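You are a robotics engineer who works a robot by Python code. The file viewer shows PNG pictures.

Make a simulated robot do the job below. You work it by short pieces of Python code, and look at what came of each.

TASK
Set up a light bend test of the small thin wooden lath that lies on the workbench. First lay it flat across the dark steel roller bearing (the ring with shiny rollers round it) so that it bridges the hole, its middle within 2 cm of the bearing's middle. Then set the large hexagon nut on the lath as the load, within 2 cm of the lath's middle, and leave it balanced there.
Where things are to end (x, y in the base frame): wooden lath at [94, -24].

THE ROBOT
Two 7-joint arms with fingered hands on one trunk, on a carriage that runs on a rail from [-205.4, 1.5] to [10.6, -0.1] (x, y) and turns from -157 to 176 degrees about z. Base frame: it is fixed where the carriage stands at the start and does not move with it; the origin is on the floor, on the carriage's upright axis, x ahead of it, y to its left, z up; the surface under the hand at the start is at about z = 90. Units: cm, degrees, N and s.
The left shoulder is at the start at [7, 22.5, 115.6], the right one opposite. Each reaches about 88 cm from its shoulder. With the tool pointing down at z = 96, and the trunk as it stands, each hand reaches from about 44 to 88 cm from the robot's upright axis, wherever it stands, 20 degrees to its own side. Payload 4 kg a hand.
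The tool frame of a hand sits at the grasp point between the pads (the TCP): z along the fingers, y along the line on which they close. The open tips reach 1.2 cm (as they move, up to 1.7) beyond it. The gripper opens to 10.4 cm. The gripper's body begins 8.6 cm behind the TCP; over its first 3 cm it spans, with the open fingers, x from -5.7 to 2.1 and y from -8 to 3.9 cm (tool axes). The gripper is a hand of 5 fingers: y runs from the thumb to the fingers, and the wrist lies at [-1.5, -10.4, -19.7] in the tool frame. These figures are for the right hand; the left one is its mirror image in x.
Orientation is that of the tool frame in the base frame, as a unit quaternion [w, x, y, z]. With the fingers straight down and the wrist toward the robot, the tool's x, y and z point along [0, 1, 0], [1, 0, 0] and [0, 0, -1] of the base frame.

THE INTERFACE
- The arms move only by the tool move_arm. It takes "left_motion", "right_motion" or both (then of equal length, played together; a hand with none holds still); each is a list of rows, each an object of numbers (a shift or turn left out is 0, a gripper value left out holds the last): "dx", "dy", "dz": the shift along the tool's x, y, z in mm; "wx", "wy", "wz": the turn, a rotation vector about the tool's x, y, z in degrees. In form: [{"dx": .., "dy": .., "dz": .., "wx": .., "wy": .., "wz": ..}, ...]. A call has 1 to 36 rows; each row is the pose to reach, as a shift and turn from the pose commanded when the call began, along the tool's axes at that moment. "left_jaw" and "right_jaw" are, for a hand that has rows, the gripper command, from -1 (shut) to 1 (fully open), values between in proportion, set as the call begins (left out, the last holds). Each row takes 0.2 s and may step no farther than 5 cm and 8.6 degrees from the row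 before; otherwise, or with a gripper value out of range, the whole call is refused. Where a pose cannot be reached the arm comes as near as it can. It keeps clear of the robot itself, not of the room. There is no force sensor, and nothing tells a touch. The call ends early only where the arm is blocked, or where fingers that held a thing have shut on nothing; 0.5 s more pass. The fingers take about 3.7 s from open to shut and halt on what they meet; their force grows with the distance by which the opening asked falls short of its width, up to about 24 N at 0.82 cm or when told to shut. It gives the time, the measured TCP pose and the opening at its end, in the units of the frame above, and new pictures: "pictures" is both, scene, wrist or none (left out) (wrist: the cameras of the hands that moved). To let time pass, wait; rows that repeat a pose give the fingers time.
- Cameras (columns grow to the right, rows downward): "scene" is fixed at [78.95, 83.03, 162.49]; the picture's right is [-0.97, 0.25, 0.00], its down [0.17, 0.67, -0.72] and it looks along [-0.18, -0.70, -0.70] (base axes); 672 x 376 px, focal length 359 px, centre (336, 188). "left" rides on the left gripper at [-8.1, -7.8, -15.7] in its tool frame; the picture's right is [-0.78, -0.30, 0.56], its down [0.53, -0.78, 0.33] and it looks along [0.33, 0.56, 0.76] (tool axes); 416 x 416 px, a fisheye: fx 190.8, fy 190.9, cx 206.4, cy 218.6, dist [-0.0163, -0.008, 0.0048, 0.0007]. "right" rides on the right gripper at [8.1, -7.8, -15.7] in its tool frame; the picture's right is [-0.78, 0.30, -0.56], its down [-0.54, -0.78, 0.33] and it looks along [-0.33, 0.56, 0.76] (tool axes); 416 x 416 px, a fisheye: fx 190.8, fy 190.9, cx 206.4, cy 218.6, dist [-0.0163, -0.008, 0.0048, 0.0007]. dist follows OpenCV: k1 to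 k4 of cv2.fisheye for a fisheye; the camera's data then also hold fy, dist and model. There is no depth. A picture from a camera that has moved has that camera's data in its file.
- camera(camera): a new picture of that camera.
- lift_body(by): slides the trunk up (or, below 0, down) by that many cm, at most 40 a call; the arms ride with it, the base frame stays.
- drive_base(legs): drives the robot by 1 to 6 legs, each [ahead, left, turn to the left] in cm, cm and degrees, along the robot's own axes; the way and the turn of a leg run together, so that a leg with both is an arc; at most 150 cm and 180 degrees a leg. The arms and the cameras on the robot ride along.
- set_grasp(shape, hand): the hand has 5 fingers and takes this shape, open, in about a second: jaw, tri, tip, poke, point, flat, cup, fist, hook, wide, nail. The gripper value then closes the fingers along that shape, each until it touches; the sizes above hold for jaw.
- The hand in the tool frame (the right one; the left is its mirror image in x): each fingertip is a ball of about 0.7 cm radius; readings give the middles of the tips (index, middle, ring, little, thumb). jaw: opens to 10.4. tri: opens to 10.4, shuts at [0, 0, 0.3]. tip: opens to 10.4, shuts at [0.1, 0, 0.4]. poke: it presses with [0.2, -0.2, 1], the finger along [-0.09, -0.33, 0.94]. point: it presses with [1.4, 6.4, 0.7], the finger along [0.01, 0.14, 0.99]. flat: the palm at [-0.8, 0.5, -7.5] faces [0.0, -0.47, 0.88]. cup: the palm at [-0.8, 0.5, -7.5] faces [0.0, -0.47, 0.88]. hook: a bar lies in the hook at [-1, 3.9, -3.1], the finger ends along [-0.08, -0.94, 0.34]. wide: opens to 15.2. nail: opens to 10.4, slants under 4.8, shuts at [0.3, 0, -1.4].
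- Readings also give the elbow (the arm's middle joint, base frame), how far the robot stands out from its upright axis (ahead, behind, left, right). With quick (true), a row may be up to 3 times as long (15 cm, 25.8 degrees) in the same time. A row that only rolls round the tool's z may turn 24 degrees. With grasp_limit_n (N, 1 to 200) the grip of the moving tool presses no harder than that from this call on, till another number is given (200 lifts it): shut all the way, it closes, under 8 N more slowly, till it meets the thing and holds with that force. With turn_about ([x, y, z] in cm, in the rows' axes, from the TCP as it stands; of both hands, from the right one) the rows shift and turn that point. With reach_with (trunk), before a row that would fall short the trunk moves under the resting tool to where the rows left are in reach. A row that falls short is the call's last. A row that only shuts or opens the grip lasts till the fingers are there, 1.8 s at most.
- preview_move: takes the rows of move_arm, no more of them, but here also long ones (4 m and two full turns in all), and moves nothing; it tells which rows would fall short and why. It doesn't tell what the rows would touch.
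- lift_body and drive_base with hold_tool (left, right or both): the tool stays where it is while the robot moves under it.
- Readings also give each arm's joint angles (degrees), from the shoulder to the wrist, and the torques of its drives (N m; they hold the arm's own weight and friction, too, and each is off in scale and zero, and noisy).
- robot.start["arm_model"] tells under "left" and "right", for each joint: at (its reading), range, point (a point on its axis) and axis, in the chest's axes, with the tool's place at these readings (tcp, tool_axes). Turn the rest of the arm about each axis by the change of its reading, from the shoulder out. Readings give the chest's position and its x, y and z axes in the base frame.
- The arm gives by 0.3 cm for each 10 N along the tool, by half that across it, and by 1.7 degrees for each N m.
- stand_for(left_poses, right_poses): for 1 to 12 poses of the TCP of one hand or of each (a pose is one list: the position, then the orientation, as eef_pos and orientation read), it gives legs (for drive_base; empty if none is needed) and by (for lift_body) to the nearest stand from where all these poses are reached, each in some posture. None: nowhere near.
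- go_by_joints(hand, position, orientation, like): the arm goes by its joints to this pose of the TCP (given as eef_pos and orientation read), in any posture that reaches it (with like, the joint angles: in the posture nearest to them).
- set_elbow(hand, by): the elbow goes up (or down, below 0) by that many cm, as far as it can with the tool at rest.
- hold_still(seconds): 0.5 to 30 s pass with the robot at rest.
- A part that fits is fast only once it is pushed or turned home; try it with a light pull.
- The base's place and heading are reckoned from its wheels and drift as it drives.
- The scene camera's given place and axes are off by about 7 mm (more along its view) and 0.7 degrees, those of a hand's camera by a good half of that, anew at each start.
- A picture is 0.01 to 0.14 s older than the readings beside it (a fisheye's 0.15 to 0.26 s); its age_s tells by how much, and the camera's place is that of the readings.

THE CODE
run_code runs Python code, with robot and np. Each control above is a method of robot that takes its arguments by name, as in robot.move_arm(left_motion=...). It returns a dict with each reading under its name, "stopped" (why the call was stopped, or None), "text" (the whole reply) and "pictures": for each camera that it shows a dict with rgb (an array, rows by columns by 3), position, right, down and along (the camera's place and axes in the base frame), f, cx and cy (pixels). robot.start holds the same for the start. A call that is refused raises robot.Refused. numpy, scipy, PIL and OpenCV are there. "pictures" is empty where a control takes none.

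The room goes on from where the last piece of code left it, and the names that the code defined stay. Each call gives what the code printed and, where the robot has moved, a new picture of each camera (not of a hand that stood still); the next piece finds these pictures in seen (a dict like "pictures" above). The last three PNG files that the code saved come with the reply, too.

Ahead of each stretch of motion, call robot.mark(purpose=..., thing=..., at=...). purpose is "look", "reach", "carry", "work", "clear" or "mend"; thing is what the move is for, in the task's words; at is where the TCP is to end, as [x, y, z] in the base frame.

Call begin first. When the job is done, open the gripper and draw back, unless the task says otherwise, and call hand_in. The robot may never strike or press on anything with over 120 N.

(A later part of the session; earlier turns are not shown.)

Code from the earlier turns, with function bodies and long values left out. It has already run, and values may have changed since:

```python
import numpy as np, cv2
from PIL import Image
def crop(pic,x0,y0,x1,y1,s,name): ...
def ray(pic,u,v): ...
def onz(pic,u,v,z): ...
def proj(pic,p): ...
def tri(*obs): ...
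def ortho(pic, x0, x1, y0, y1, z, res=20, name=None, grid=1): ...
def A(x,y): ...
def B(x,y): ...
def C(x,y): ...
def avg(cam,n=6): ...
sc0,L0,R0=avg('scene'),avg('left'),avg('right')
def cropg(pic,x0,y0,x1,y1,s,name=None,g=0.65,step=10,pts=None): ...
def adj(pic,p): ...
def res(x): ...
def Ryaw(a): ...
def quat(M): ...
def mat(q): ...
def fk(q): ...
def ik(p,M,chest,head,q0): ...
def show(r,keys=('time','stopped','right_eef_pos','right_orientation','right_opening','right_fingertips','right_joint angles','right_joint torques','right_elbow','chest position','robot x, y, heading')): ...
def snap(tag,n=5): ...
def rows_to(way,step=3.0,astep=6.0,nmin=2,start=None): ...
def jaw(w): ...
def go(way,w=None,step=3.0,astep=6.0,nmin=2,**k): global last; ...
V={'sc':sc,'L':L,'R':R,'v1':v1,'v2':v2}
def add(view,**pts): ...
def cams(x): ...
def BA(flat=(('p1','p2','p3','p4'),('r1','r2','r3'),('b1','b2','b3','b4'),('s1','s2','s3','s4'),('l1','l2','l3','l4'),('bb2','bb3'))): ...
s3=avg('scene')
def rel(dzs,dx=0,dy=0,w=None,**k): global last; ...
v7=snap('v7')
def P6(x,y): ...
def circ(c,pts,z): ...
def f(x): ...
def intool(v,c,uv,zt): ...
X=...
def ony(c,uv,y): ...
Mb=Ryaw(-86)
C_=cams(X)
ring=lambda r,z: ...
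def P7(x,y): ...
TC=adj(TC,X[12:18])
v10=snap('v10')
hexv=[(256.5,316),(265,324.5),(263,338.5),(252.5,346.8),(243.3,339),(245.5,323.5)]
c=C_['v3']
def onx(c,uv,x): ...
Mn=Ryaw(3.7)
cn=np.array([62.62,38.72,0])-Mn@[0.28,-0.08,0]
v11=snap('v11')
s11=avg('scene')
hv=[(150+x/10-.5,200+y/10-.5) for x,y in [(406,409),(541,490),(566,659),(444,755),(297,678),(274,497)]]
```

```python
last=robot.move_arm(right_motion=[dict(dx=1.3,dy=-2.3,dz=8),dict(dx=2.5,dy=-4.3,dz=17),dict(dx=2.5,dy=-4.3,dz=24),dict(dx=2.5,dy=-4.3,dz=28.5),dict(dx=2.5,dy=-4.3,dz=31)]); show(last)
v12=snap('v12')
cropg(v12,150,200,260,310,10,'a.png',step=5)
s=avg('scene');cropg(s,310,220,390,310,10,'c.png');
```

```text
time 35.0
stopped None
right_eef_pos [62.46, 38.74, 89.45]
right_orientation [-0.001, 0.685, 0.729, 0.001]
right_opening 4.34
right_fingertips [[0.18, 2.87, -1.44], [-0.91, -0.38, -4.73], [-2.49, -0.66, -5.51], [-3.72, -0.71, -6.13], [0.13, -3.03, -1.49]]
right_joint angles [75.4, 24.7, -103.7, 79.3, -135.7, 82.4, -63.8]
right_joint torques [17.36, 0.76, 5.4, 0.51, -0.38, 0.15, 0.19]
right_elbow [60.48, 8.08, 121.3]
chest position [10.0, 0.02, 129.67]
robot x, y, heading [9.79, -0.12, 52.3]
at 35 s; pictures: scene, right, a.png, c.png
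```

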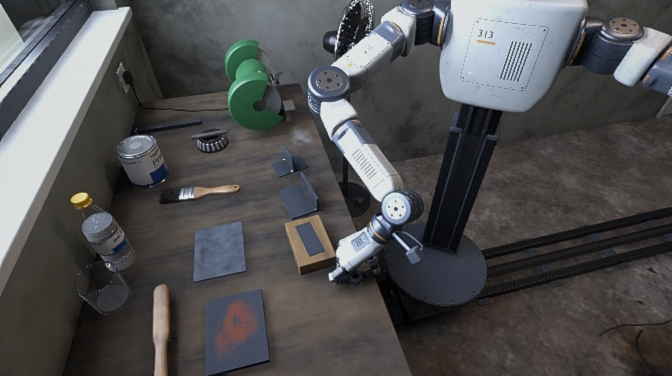

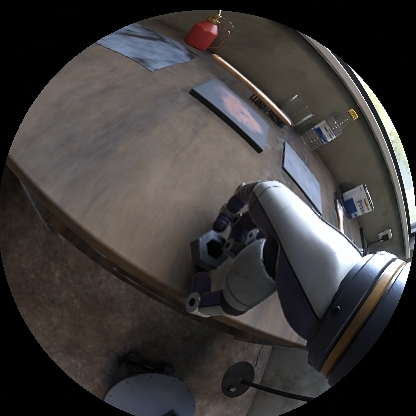

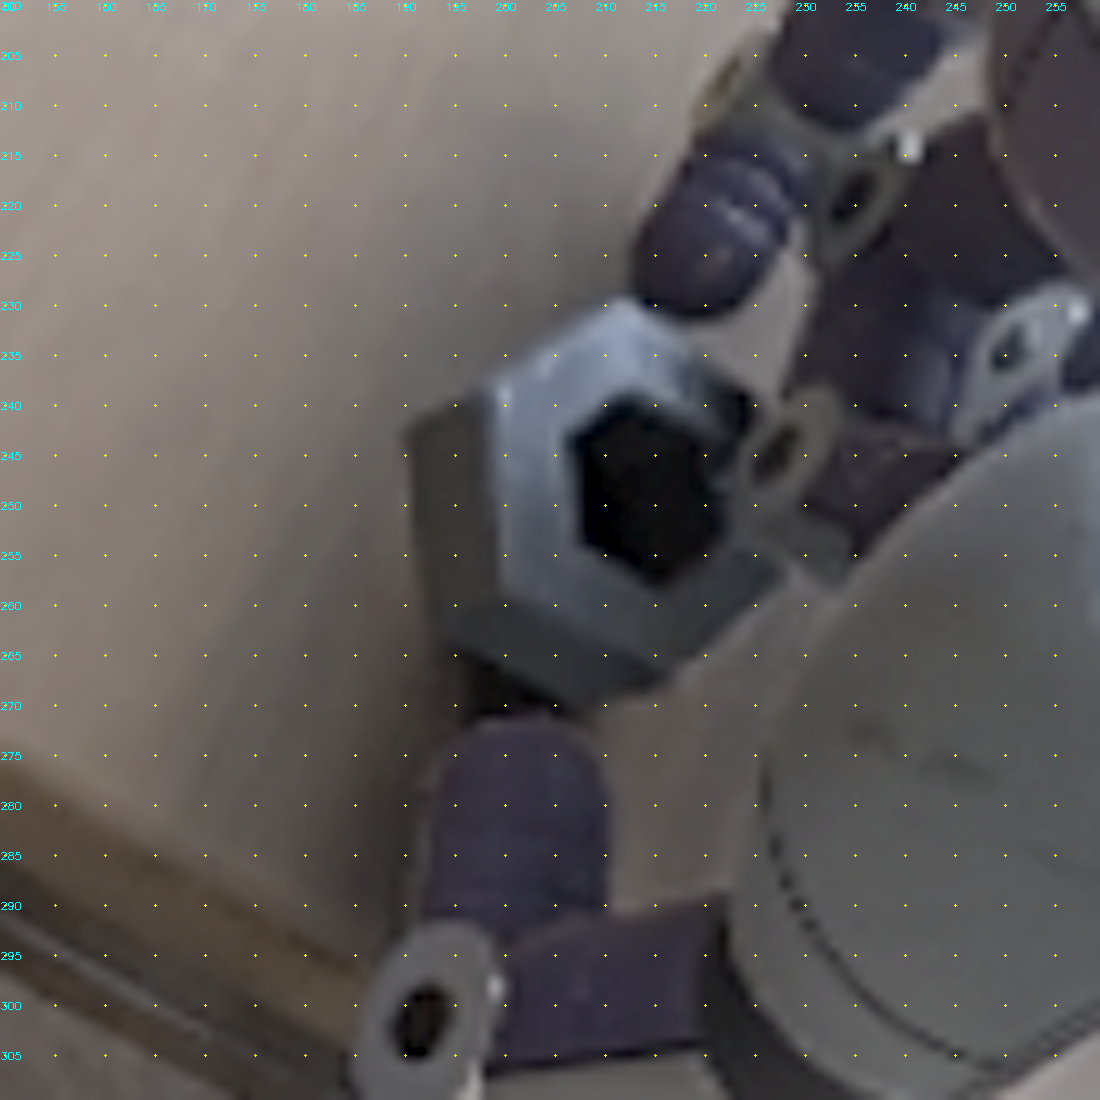

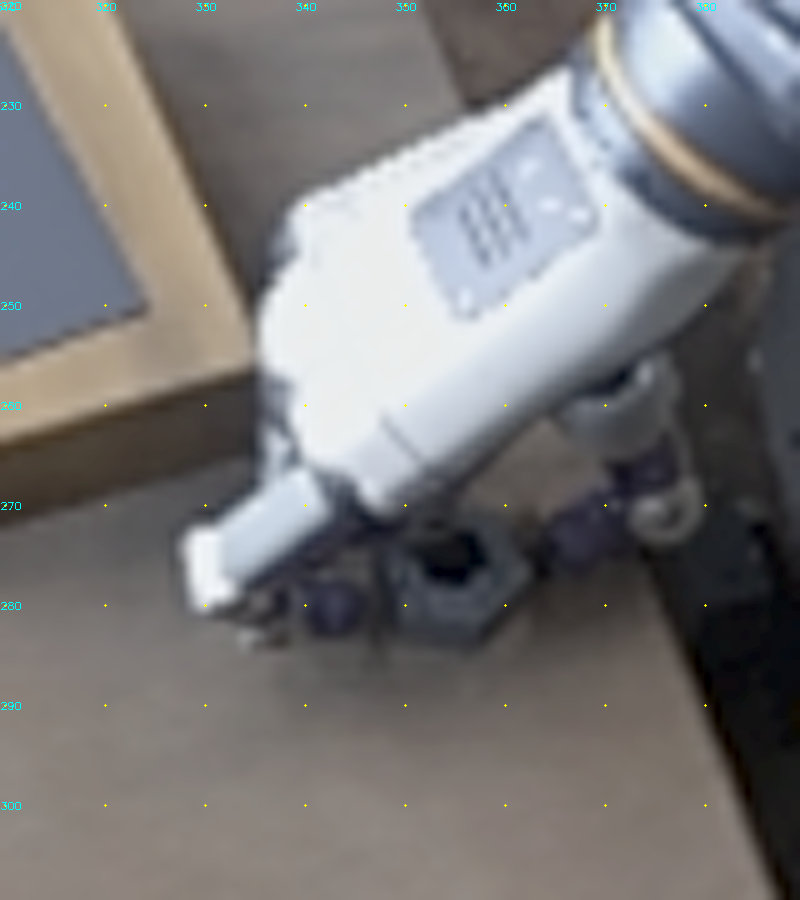

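```python
rel([0],w=0,grasp_limit_n=5)
v13=snap('v13')
if 2.5<last['right_opening']<3.6:
    robot.mark(purpose='carry',thing='large hexagon nut',at=[93.3,-24.2,93.2])
    rel([-8,-16,-24,-32,-40])
v14=snap('v14')
Image.fromarray(np.hstack([cropg(v,175,210,245,295,9,step=5) for v in (v13,v14)])).save('a.png')
s=avg('scene');cropg(s,310,220,390,310,10,'c.png');
```

```text
time 36.4
stopped None
right_eef_pos [62.49, 38.74, 89.3]
right_orientation [-0.001, 0.685, 0.729, 0.001]
right_opening 3.27
right_fingertips [[0.22, 2.12, -1.34], [-0.93, -0.34, -5.24], [-2.49, -0.79, -5.98], [-3.62, -0.88, -6.66], [0.1, -2.51, -1.47]]
right_joint angles [75.3, 24.6, -103.7, 79.2, -135.8, 82.3, -63.8]
right_joint torques [17.63, 1.07, 5.14, 1.16, 0.01, 0.28, 0.12]
right_elbow [60.24, 8.16, 121.29]
chest position [9.99, 0.0, 129.67]
robot x, y, heading [9.79, -0.12, 52.3]
time 37.8
stopped None
right_eef_pos [62.36, 38.72, 93.07]
right_orientation [-0.001, 0.685, 0.729, 0.001]
right_opening 3.16
right_fingertips [[0.17, 2.27, -1.36], [-0.89, -0.37, -5.75], [-2.44, -0.53, -6.39], [-3.72, -0.59, -6.89], [0.22, -2.43, -1.45]]
right_joint angles [78.8, 26.4, -102.3, 83.3, -133.4, 85.8, -64.9]
right_joint torques [19.81, 1.71, 6.35, 1.1, -0.49, 0.47, 0.12]
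right_elbow [61.46, 7.78, 123.12]
chest position [10.01, 0.01, 129.66]
robot x, y, heading [9.79, -0.12, 52.3]
at 38 s; pictures: scene, right, a.png, c.png
```

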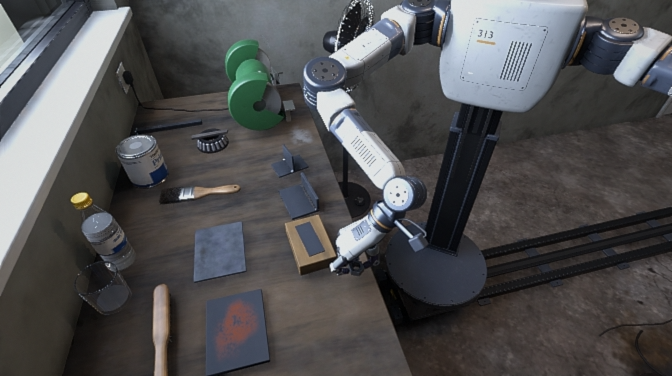

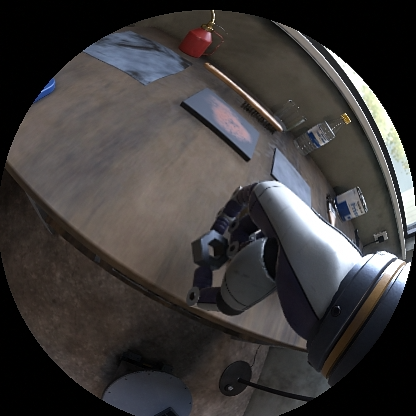

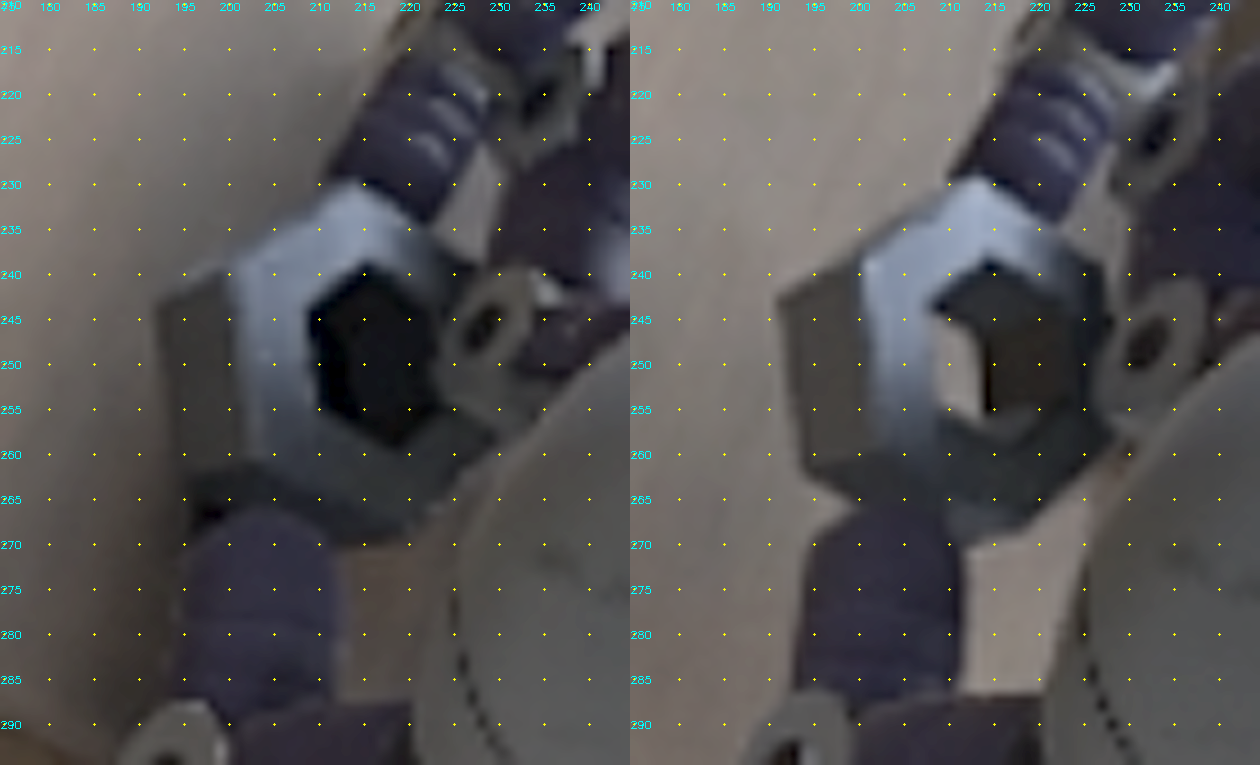

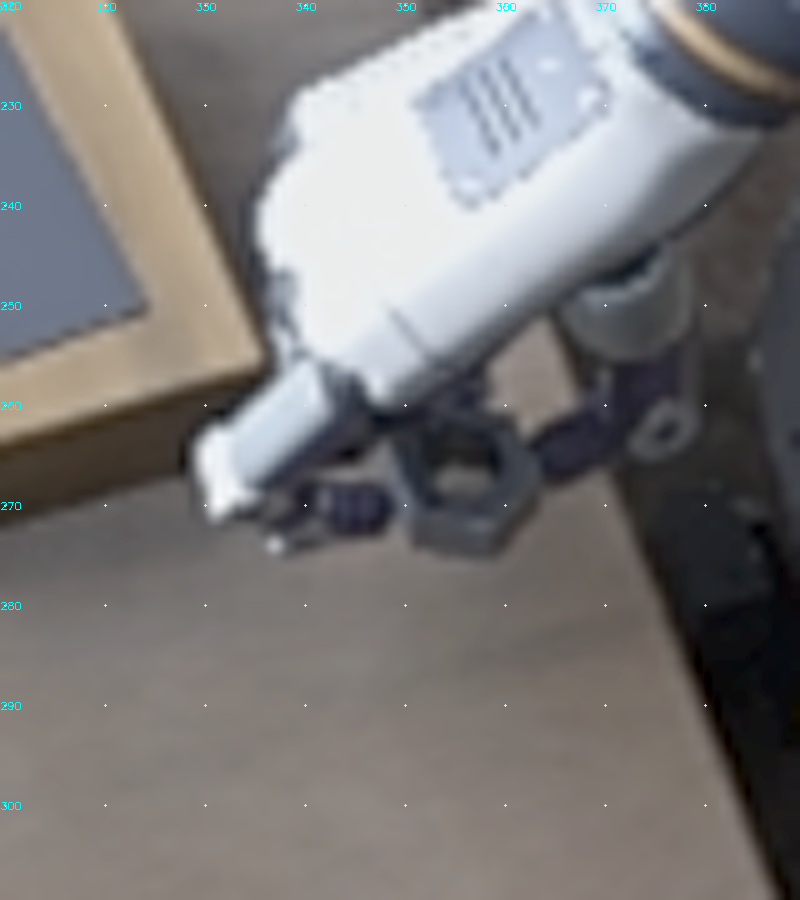

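```python
go([([65,34,98.5],Ryaw(-3)),([81,13,101.5],Ryaw(-42)),([92.5,-13,100.5],Ryaw(-83)),([93.5,-22,97.8],Mb),([93.5,-24.15,95.0],Mb)],step=3.0,astep=5.5)
v15=snap('v15')
cropg(v15,130,200,250,310,9,'a.png',step=5)
s15=avg('scene');cropg(s15,180,105,240,160,16,'c.png');
```

```text
time 44.7
stopped None
right_eef_pos [93.58, -24.25, 95.32]
right_orientation [0.002, 0.999, 0.036, -0.001]
right_opening 3.1
right_fingertips [[0.21, 2.25, -1.45], [-0.89, -0.37, -5.75], [-2.44, -0.53, -6.39], [-3.72, -0.59, -6.89], [0.22, -2.43, -1.45]]
right_joint angles [72.2, 79.3, -99.4, 50.9, -110.6, 81.6, -63.3]
right_joint torques [8.66, 7.01, 4.3, -1.59, -0.63, 0.43, 0.25]
right_elbow [62.89, -22.64, 126.8]
chest position [10.01, -0.13, 129.57]
robot x, y, heading [9.79, -0.12, 52.3]
at 45 s; pictures: scene, right, a.png, c.png
```

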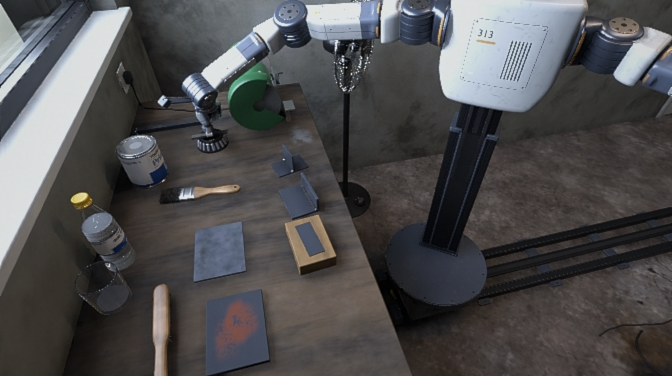

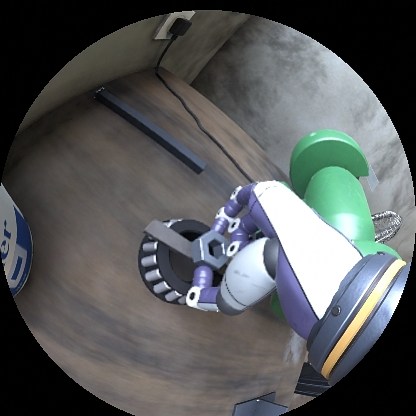

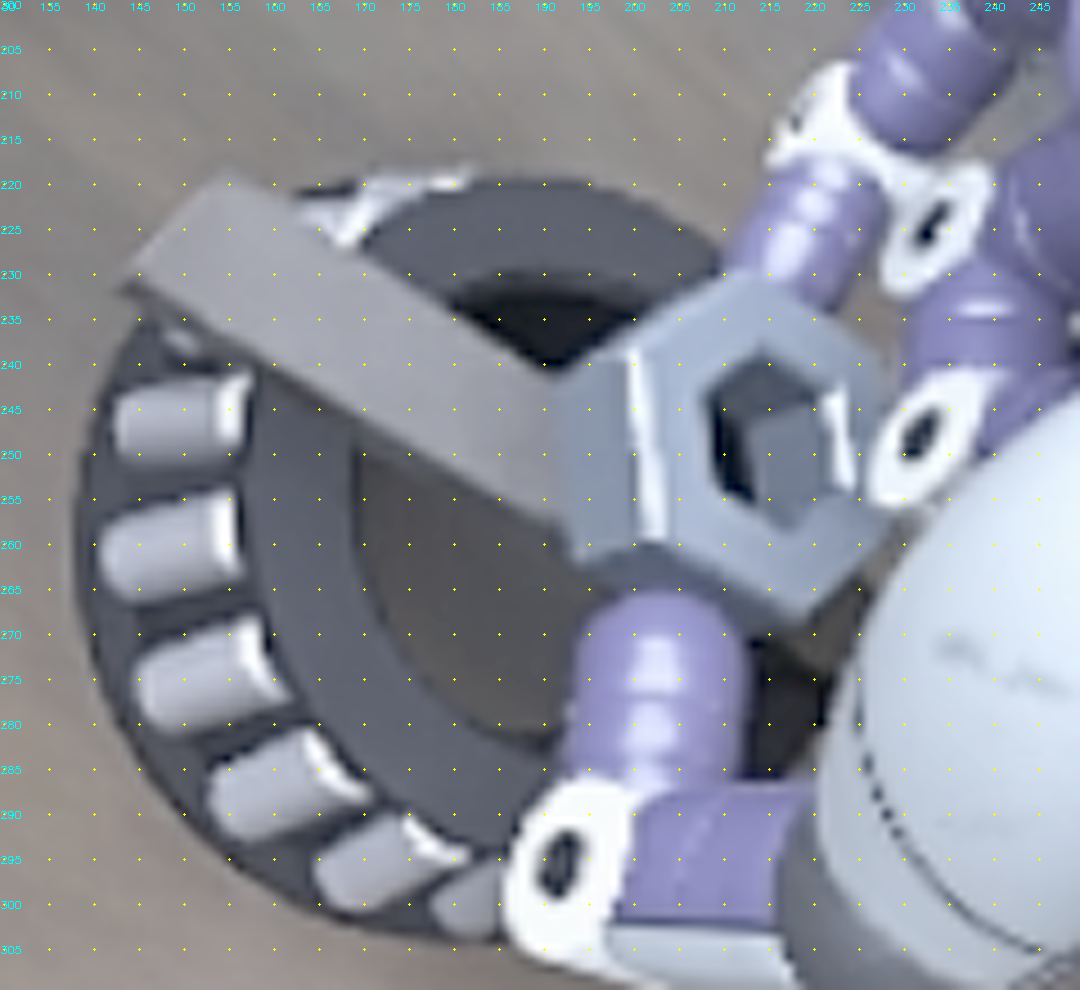

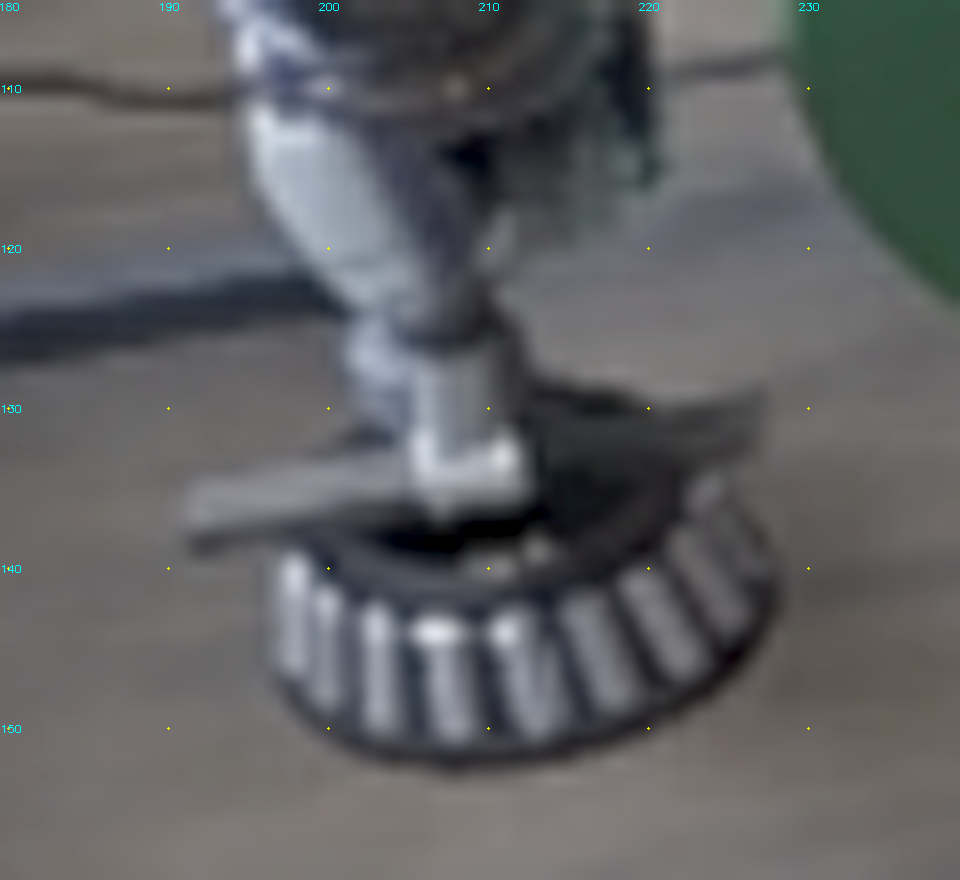

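```python
def P9(x,y): return (130+x/9-.5,200+y/9-.5)
inn=[P9(*p) for p in [(455,291),(500,273),(550,270),(600,281),(632,300),(352,450),(354,530),(380,620),(430,695),(490,737),(550,750)]]
ou=[P9(*p) for p in [(362,243),(420,202),(490,180),(560,177),(640,201),(715,250),(250,400),(241,490),(255,600),(310,720),(400,810),(490,850)]]
for z in (1.6,1.95,2.3): print(z,circ(TC,inn,z),circ(TC,ou,z))
for z in (1.4,1.7):
    print(z,[onz(TC,*P9(*p),z).round(2)[:2].tolist() for p in [(125,270),(350,410),(555,522),(219,168),(400,270),(553,380),(745,430)]])
for z in (-1.8,-2.0):
    Q=np.array([onz(TC,*P9(*p),z) for p in [(745,265),(880,352),(893,516),(802,612),(655,540),(632,345)]]); m=Q.mean(0); print(z,m.round(2),np.linalg.norm(Q-m,axis=1).round(2))
    Q=np.array([onz(TC,*P9(*p),z) for p in [(760,345),(836,389),(852,482),(793,528),(717,490),(702,393)]]); m=Q.mean(0); print(z,m.round(2),np.linalg.norm(Q-m,axis=1).round(2))
print([onz(TC,*P9(*p),-0.6).round(2) for p in [(551,382),(574,565)]],[onz(TC,*P9(*p),-1.95).round(2) for p in [(632,345),(655,540)]])
# the lath as seen after release
def P7b(x,y): return (110+x/7-.5,190+y/7-.5)
print([onz(TC,*P7b(*p),3.3).round(2)[:2].tolist() for p in [(210,267),(380,383),(500,457),(610,517),(785,598),(284,197),(440,285),(560,362),(670,437),(810,527)]])
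```

```text
1.6 (array([ 0.21, -0.12,  2.83]), np.float64(0.06)) (array([ 0.12, -0.15,  4.09]), np.float64(0.1))
1.95 (array([0.06, 0.03, 2.89]), np.float64(0.06)) (array([-0.04,  0.  ,  4.17]), np.float64(0.11))
2.3 (array([-0.1 ,  0.19,  2.95]), np.float64(0.06)) (array([-0.2 ,  0.15,  4.26]), np.float64(0.11))
1.4 [[6.02, -0.52], [3.18, -0.54], [0.49, -0.47], [5.66, 1.07], [3.33, 1.21], [1.15, 1.05], [-1.43, 1.82]]
1.7 [[5.99, -0.4], [3.1, -0.42], [0.36, -0.34], [5.62, 1.23], [3.25, 1.37], [1.03, 1.2], [-1.6, 1.99]]
-1.8 [ 0.01  0.14 -1.8 ] [1.79 1.84 1.67 1.77 1.82 1.78]
-1.8 [-0.05  0.17 -1.8 ] [0.96 0.98 1.   0.92 0.97 0.97]
-2.0 [ 0.13  0.02 -2.  ] [1.76 1.81 1.65 1.74 1.79 1.75]
-2.0 [ 0.06  0.05 -2.  ] [0.94 0.97 0.98 0.91 0.96 0.95]
[array([ 1.95, -0.  , -0.6 ]), array([ 1.01, -1.61, -0.6 ])] [array([ 1.86,  0.1 , -1.95]), array([ 0.95, -1.53, -1.95])]
[[6.28, 0.21], [3.17, 0.05], [0.92, -0.0], [-1.22, 0.03], [-4.95, 0.25], [5.81, 1.85], [2.96, 2.02], [0.58, 1.98], [-1.77, 1.84], [-5.04, 1.7]]
at 45 s; pictures: none, as the robot has not moved
```

```python
robot.mark(purpose='carry',thing='large hexagon nut',at=[93.6,-24.5,93.15])
last=robot.move_arm(right_motion=[dict(dx=.6,dy=1.6,dz=6),dict(dx=1.2,dy=3,dz=12),dict(dx=1.2,dy=3,dz=16.5),dict(dx=1.2,dy=3,dz=19.5),dict(dx=1.2,dy=3,dz=21.5)]); show(last)
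v16=snap('v16')
cropg(v16,130,200,250,310,9,'a.png',step=5)
s16=avg('scene');cropg(s16,180,105,240,160,16,'c.png');
```

```text
time 46.0
stopped None
right_eef_pos [93.57, -24.33, 93.33]
right_orientation [0.002, 0.999, 0.035, 0.001]
right_opening 3.17
right_fingertips [[0.24, 2.16, -1.55], [-0.89, -0.37, -5.75], [-2.44, -0.53, -6.39], [-3.72, -0.59, -6.89], [0.08, -2.47, -1.45]]
right_joint angles [69.3, 77.5, -99.9, 47.7, -108.6, 78.6, -63.4]
right_joint torques [6.44, 6.5, 2.54, -0.94, 0.05, 0.18, 0.16]
right_elbow [62.96, -21.57, 126.11]
chest position [9.76, 0.07, 129.69]
robot x, y, heading [9.79, -0.12, 52.3]
at 46 s; pictures: scene, right, a.png, c.png
```

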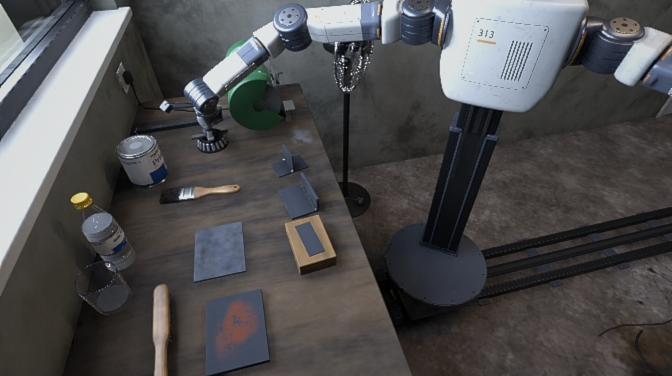

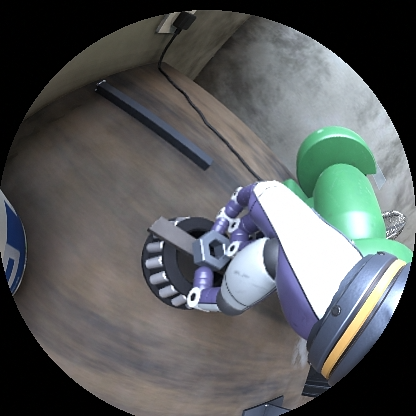

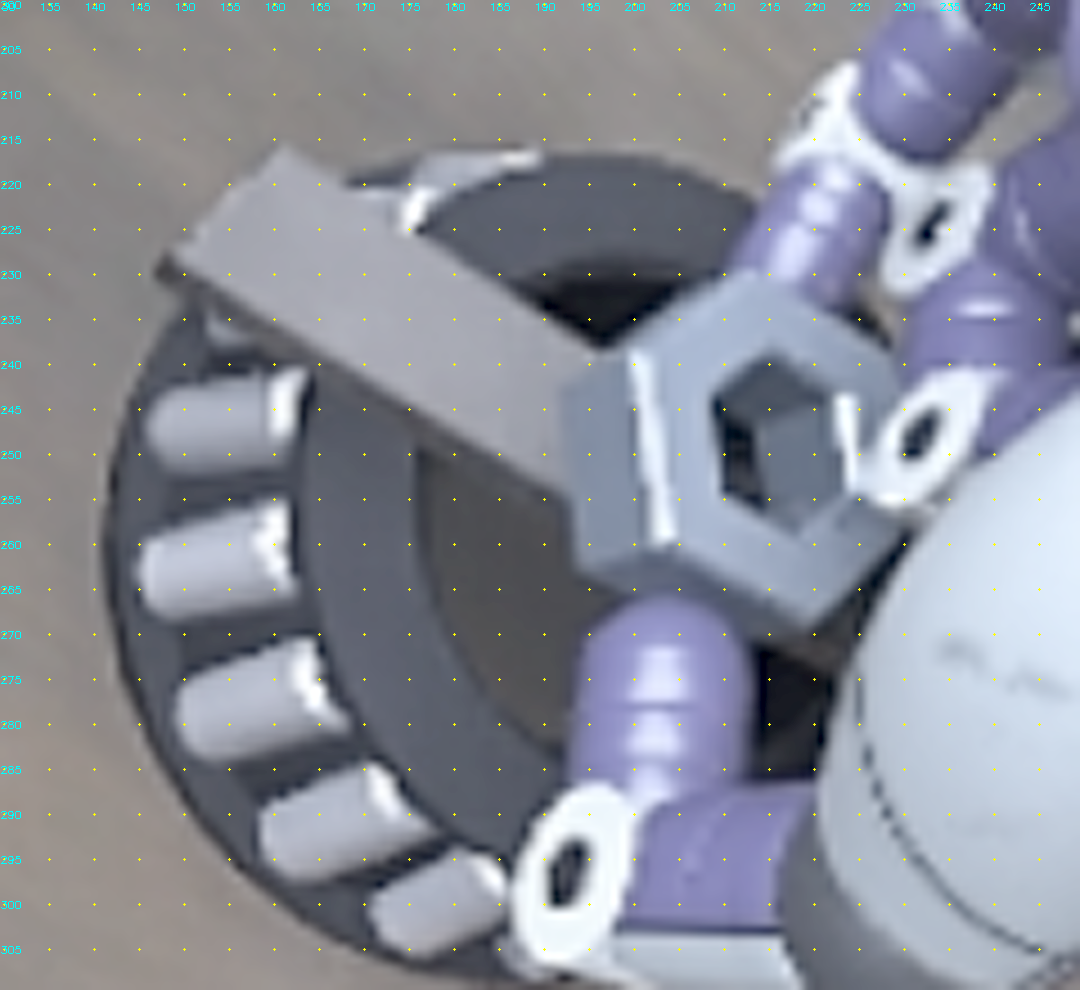

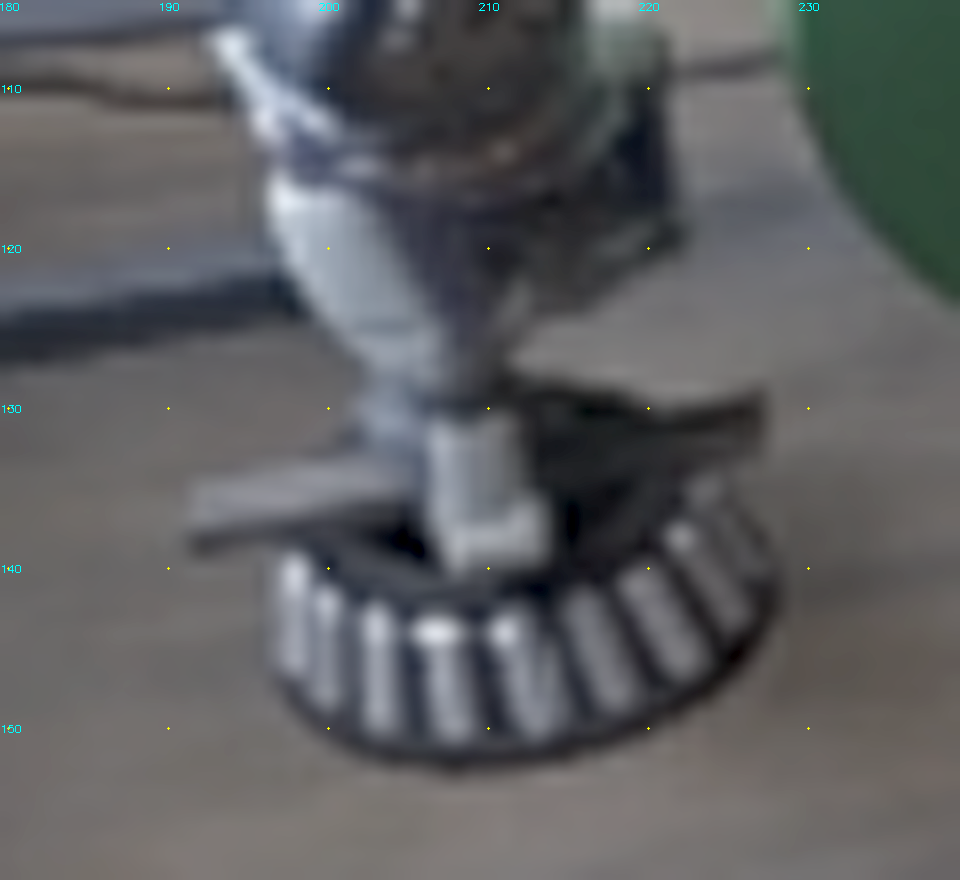

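```python
ne=[onz(TC,*P9(*p),-0.62) for p in [(166,252),(400,398),(560,490)]]; fe=[onz(TC,*P9(*p),-0.62) for p in [(283,143),(430,238),(595,348)]]
vx=onz(TC,*P9(559,392),-0.62); ctr=onz(TC,*P9(786,443),-1.97)
cy=(np.mean(ne,0)[1]+np.mean(fe,0)[1])/2
print(np.round(ne,2),np.round(fe,2),vx.round(2),ctr.round(2),cy)
if abs(cy-(vx[1]+ctr[1])/2)<0.3:
    robot.mark(purpose='clear',thing='large hexagon nut',at=[93.5,-24,98])
    rel([0],w=4.3)
    last=robot.move_arm(right_motion=[dict(dz=-6),dict(dz=-15),dict(dz=-28),dict(dz=-46,dy=-3)]); show(last)
    v17=snap('v17')
    cropg(v17,130,200,250,310,9,'a.png',step=5)
    s17=avg('scene');cropg(s17,180,105,240,160,16,'c.png');
```

```text
[[ 5.96 -0.99 -0.62]
 [ 3.33 -1.01 -0.62]
 [ 1.44 -0.99 -0.62]] [[ 5.47  0.65 -0.62]
 [ 3.72  0.64 -0.62]
 [ 1.65  0.59 -0.62]] [ 1.84 -0.06 -0.62] [-0.06  0.07 -1.97] -0.1849482627142751
time 46.9
stopped None
right_eef_pos [93.62, -24.39, 93.24]
right_orientation [0.002, 0.999, 0.037, 0.0]
right_opening 4.1
right_fingertips [[0.08, 2.71, -1.44], [-0.89, -0.37, -5.75], [-2.44, -0.53, -6.39], [-3.72, -0.59, -6.89], [-0.02, -2.98, -1.41]]
right_joint angles [69.1, 77.3, -100.0, 47.6, -108.5, 78.4, -63.4]
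right_joint torques [7.43, 6.58, 3.62, -1.95, -0.1, 0.13, 0.15]
right_elbow [63.1, -21.7, 126.03]
chest position [9.93, -0.09, 129.68]
robot x, y, heading [9.79, -0.11, 52.3]
time 48.2
stopped None
right_eef_pos [93.45, -24.17, 97.92]
right_orientation [0.002, 0.999, 0.037, 0.0]
right_opening 4.21
right_fingertips [[0.09, 2.77, -1.41], [-0.91, -0.33, -4.85], [-2.52, -0.66, -5.55], [-3.71, -0.83, -6.2], [0.17, -2.99, -1.38]]
right_joint angles [74.8, 81.2, -97.3, 53.1, -113.3, 85.2, -64.4]
right_joint torques [7.42, 5.54, 4.19, -1.76, -0.39, 0.28, 0.18]
right_elbow [62.44, -23.46, 127.53]
chest position [9.94, -0.1, 129.68]
robot x, y, heading [9.79, -0.12, 52.3]
at 48 s; pictures: scene, right, a.png, c.png
```

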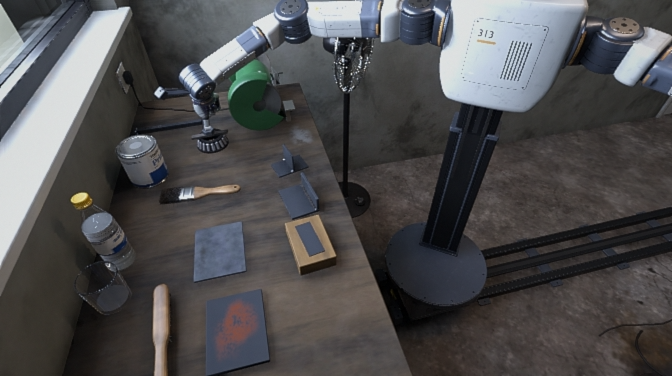

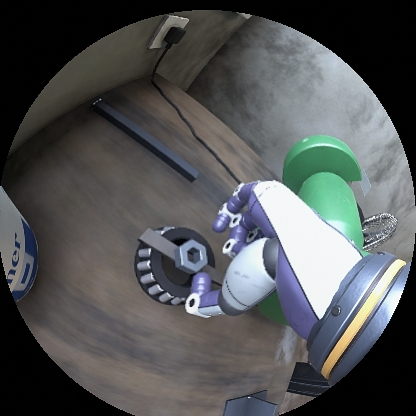

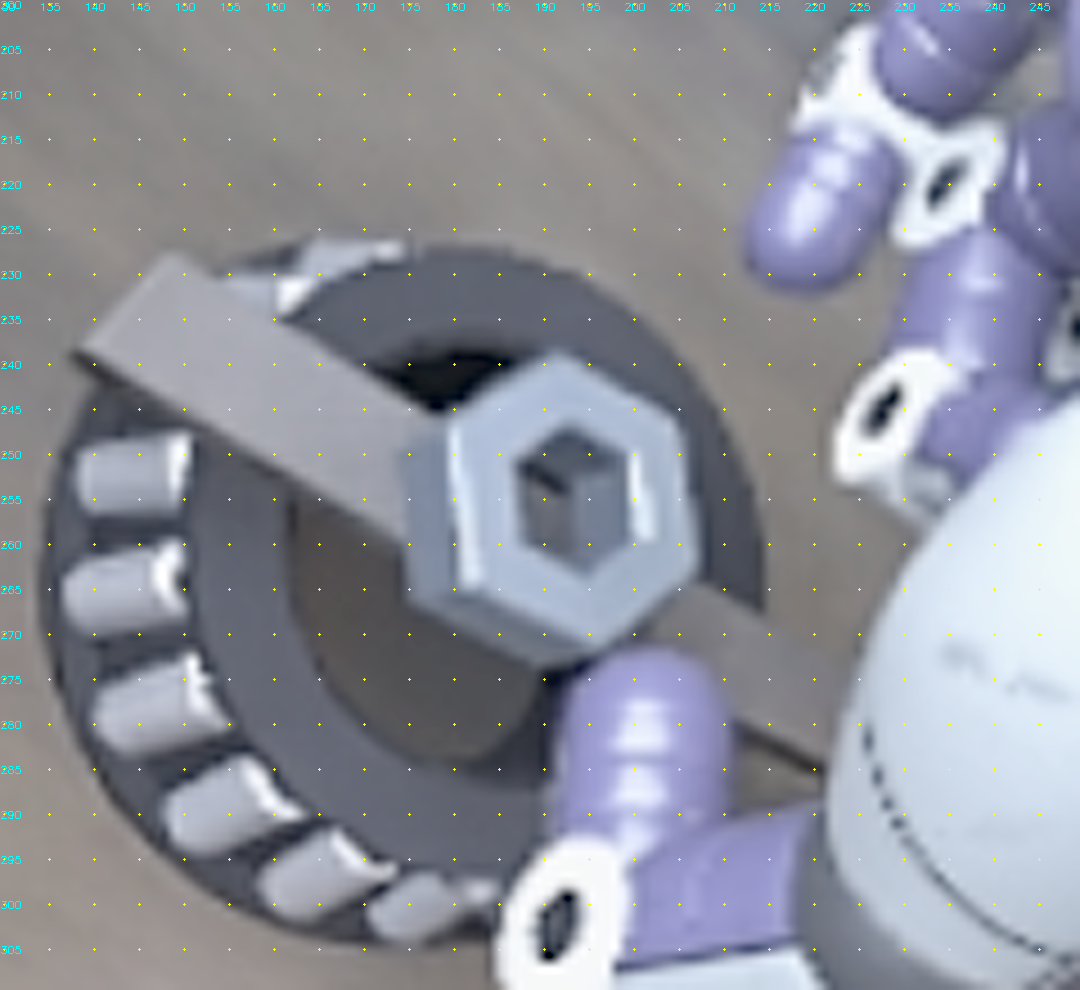

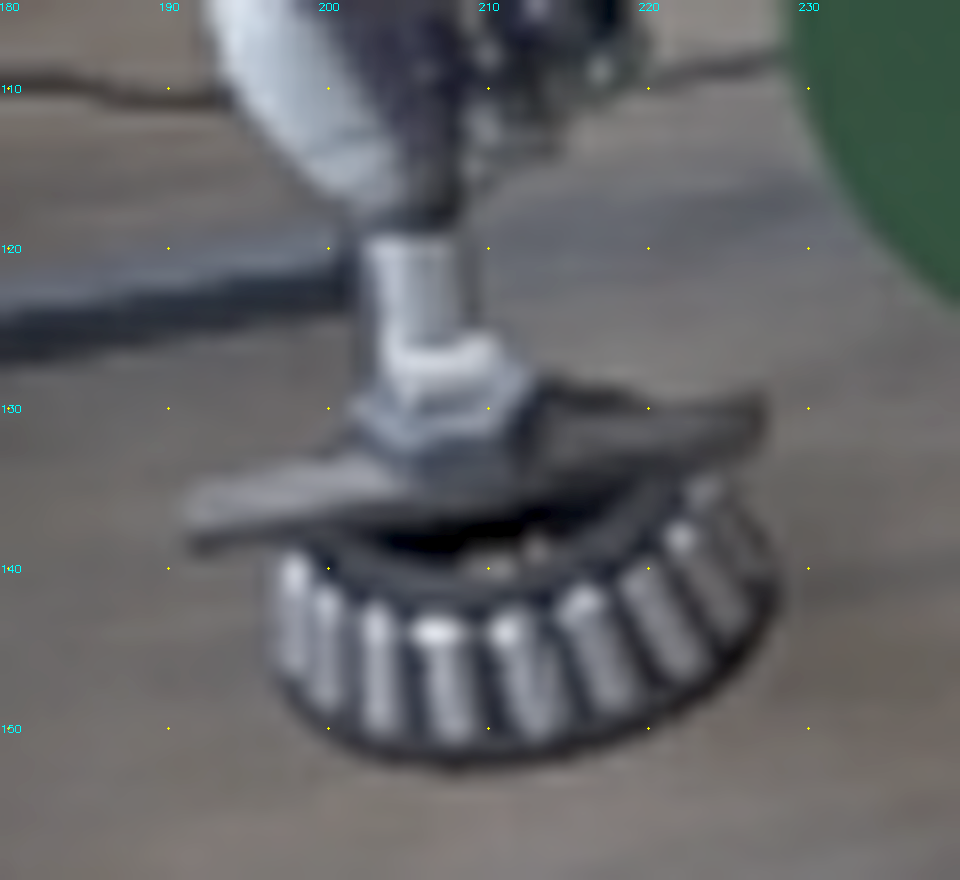

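```python
robot.mark(purpose='clear',thing='large hexagon nut',at=[86,-3,111])
go([([92.8,-19.5,103.5],Ryaw(-84)),([86,-3,111],Ryaw(-62))],w=10.4,step=3.0)
v18=snap('v18'); V['v18']=v18; C_=cams(X)
ortho(C_['v18'],85,103,-33,-15,93.7,45,'a.png')
s18=avg('scene');cropg(s18,180,105,240,160,16,'c.png')
Image.fromarray(np.hstack([sc0['rgb'][:,40:420],s18['rgb'][:,40:420]])).resize((1520,752)).save('b.png')
```

```text
time 51.2
stopped None
right_eef_pos [86.2, -2.89, 110.94]
right_orientation [0.0, 0.971, 0.24, 0.0]
right_opening 10.2
right_fingertips [[0.11, 5.85, 0.16], [-0.91, -0.33, -4.85], [-2.53, -0.63, -5.52], [-3.58, -0.78, -6.24], [0.01, -5.92, 0.3]]
right_joint angles [92.5, 78.6, -91.4, 88.6, -121.7, 110.9, -61.9]
right_joint torques [9.85, 0.6, 6.7, -0.27, -0.35, 0.28, 0.13]
right_elbow [63.51, -21.84, 130.26]
chest position [9.97, -0.1, 129.66]
robot x, y, heading [9.79, -0.11, 52.3]
at 51 s; pictures: scene, right, a.png, c.png, b.png
```

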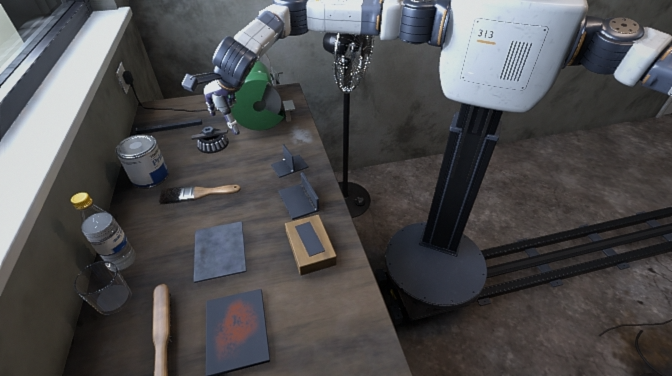

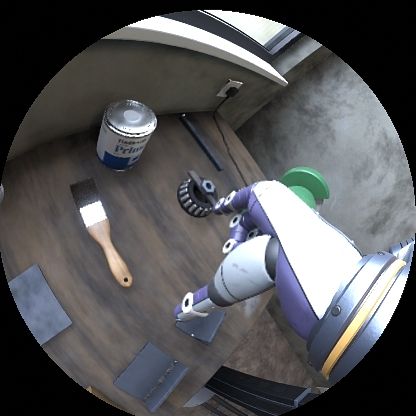

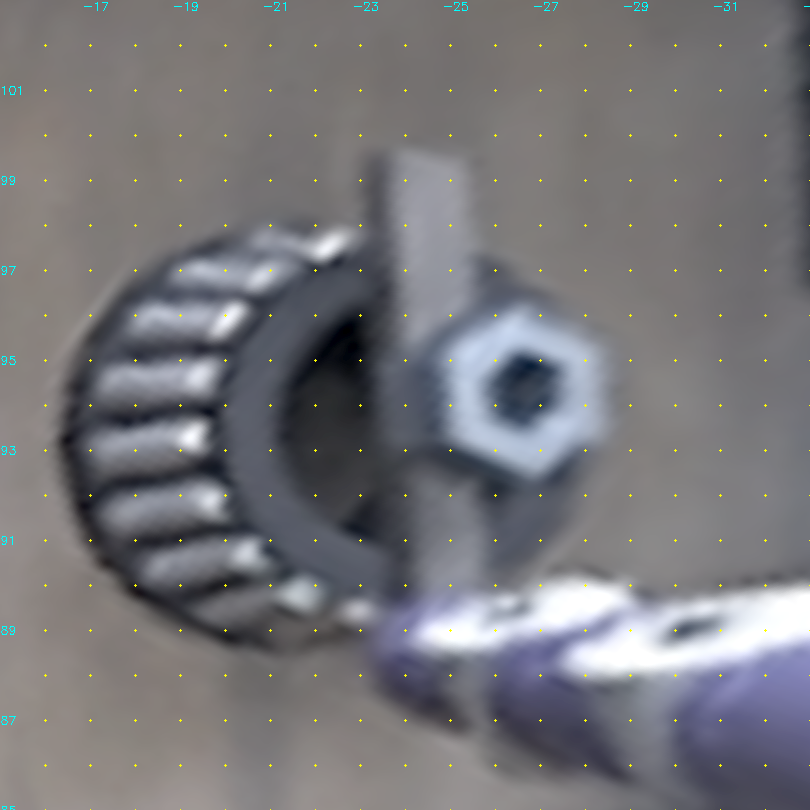

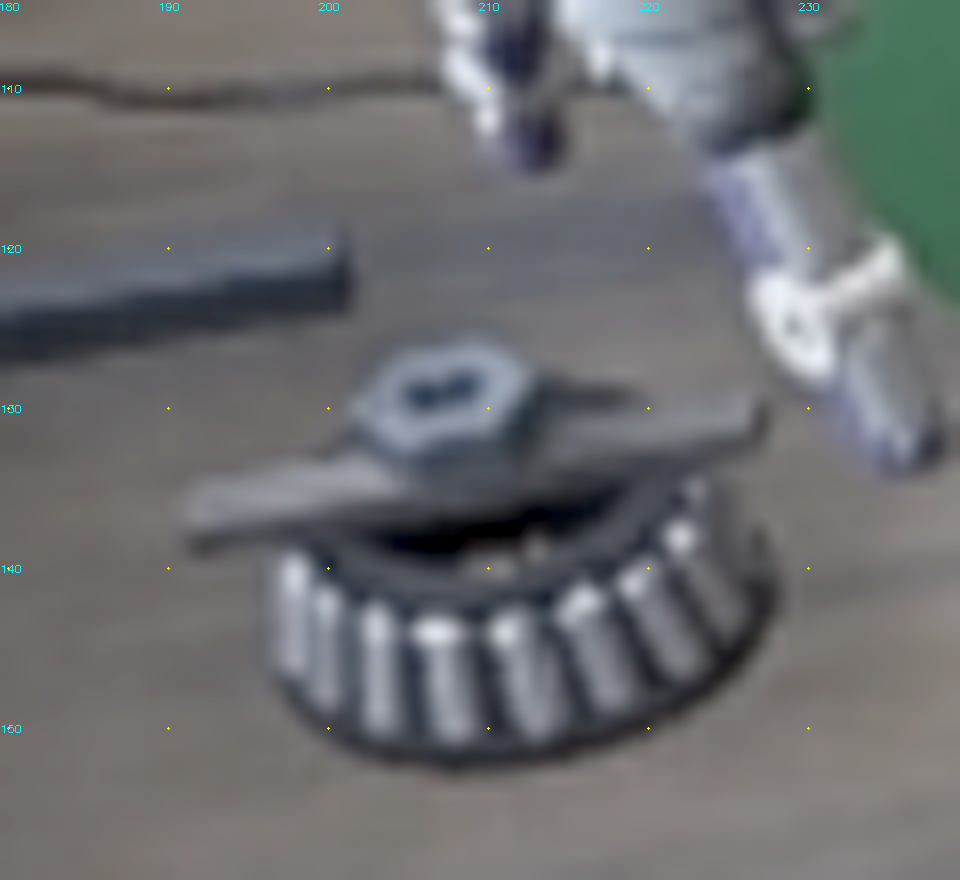

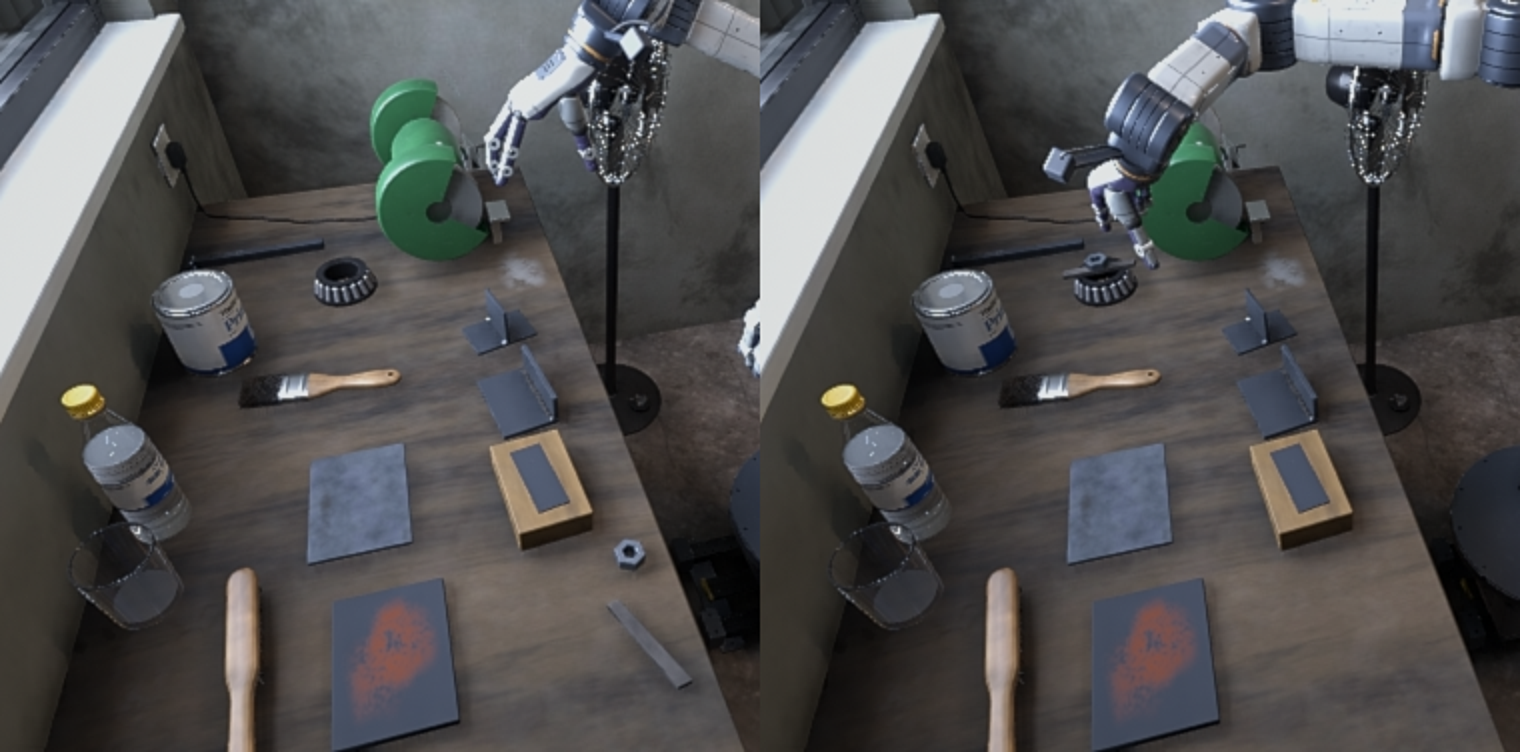

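Request:
hand_in()

```text
Handed in.
```

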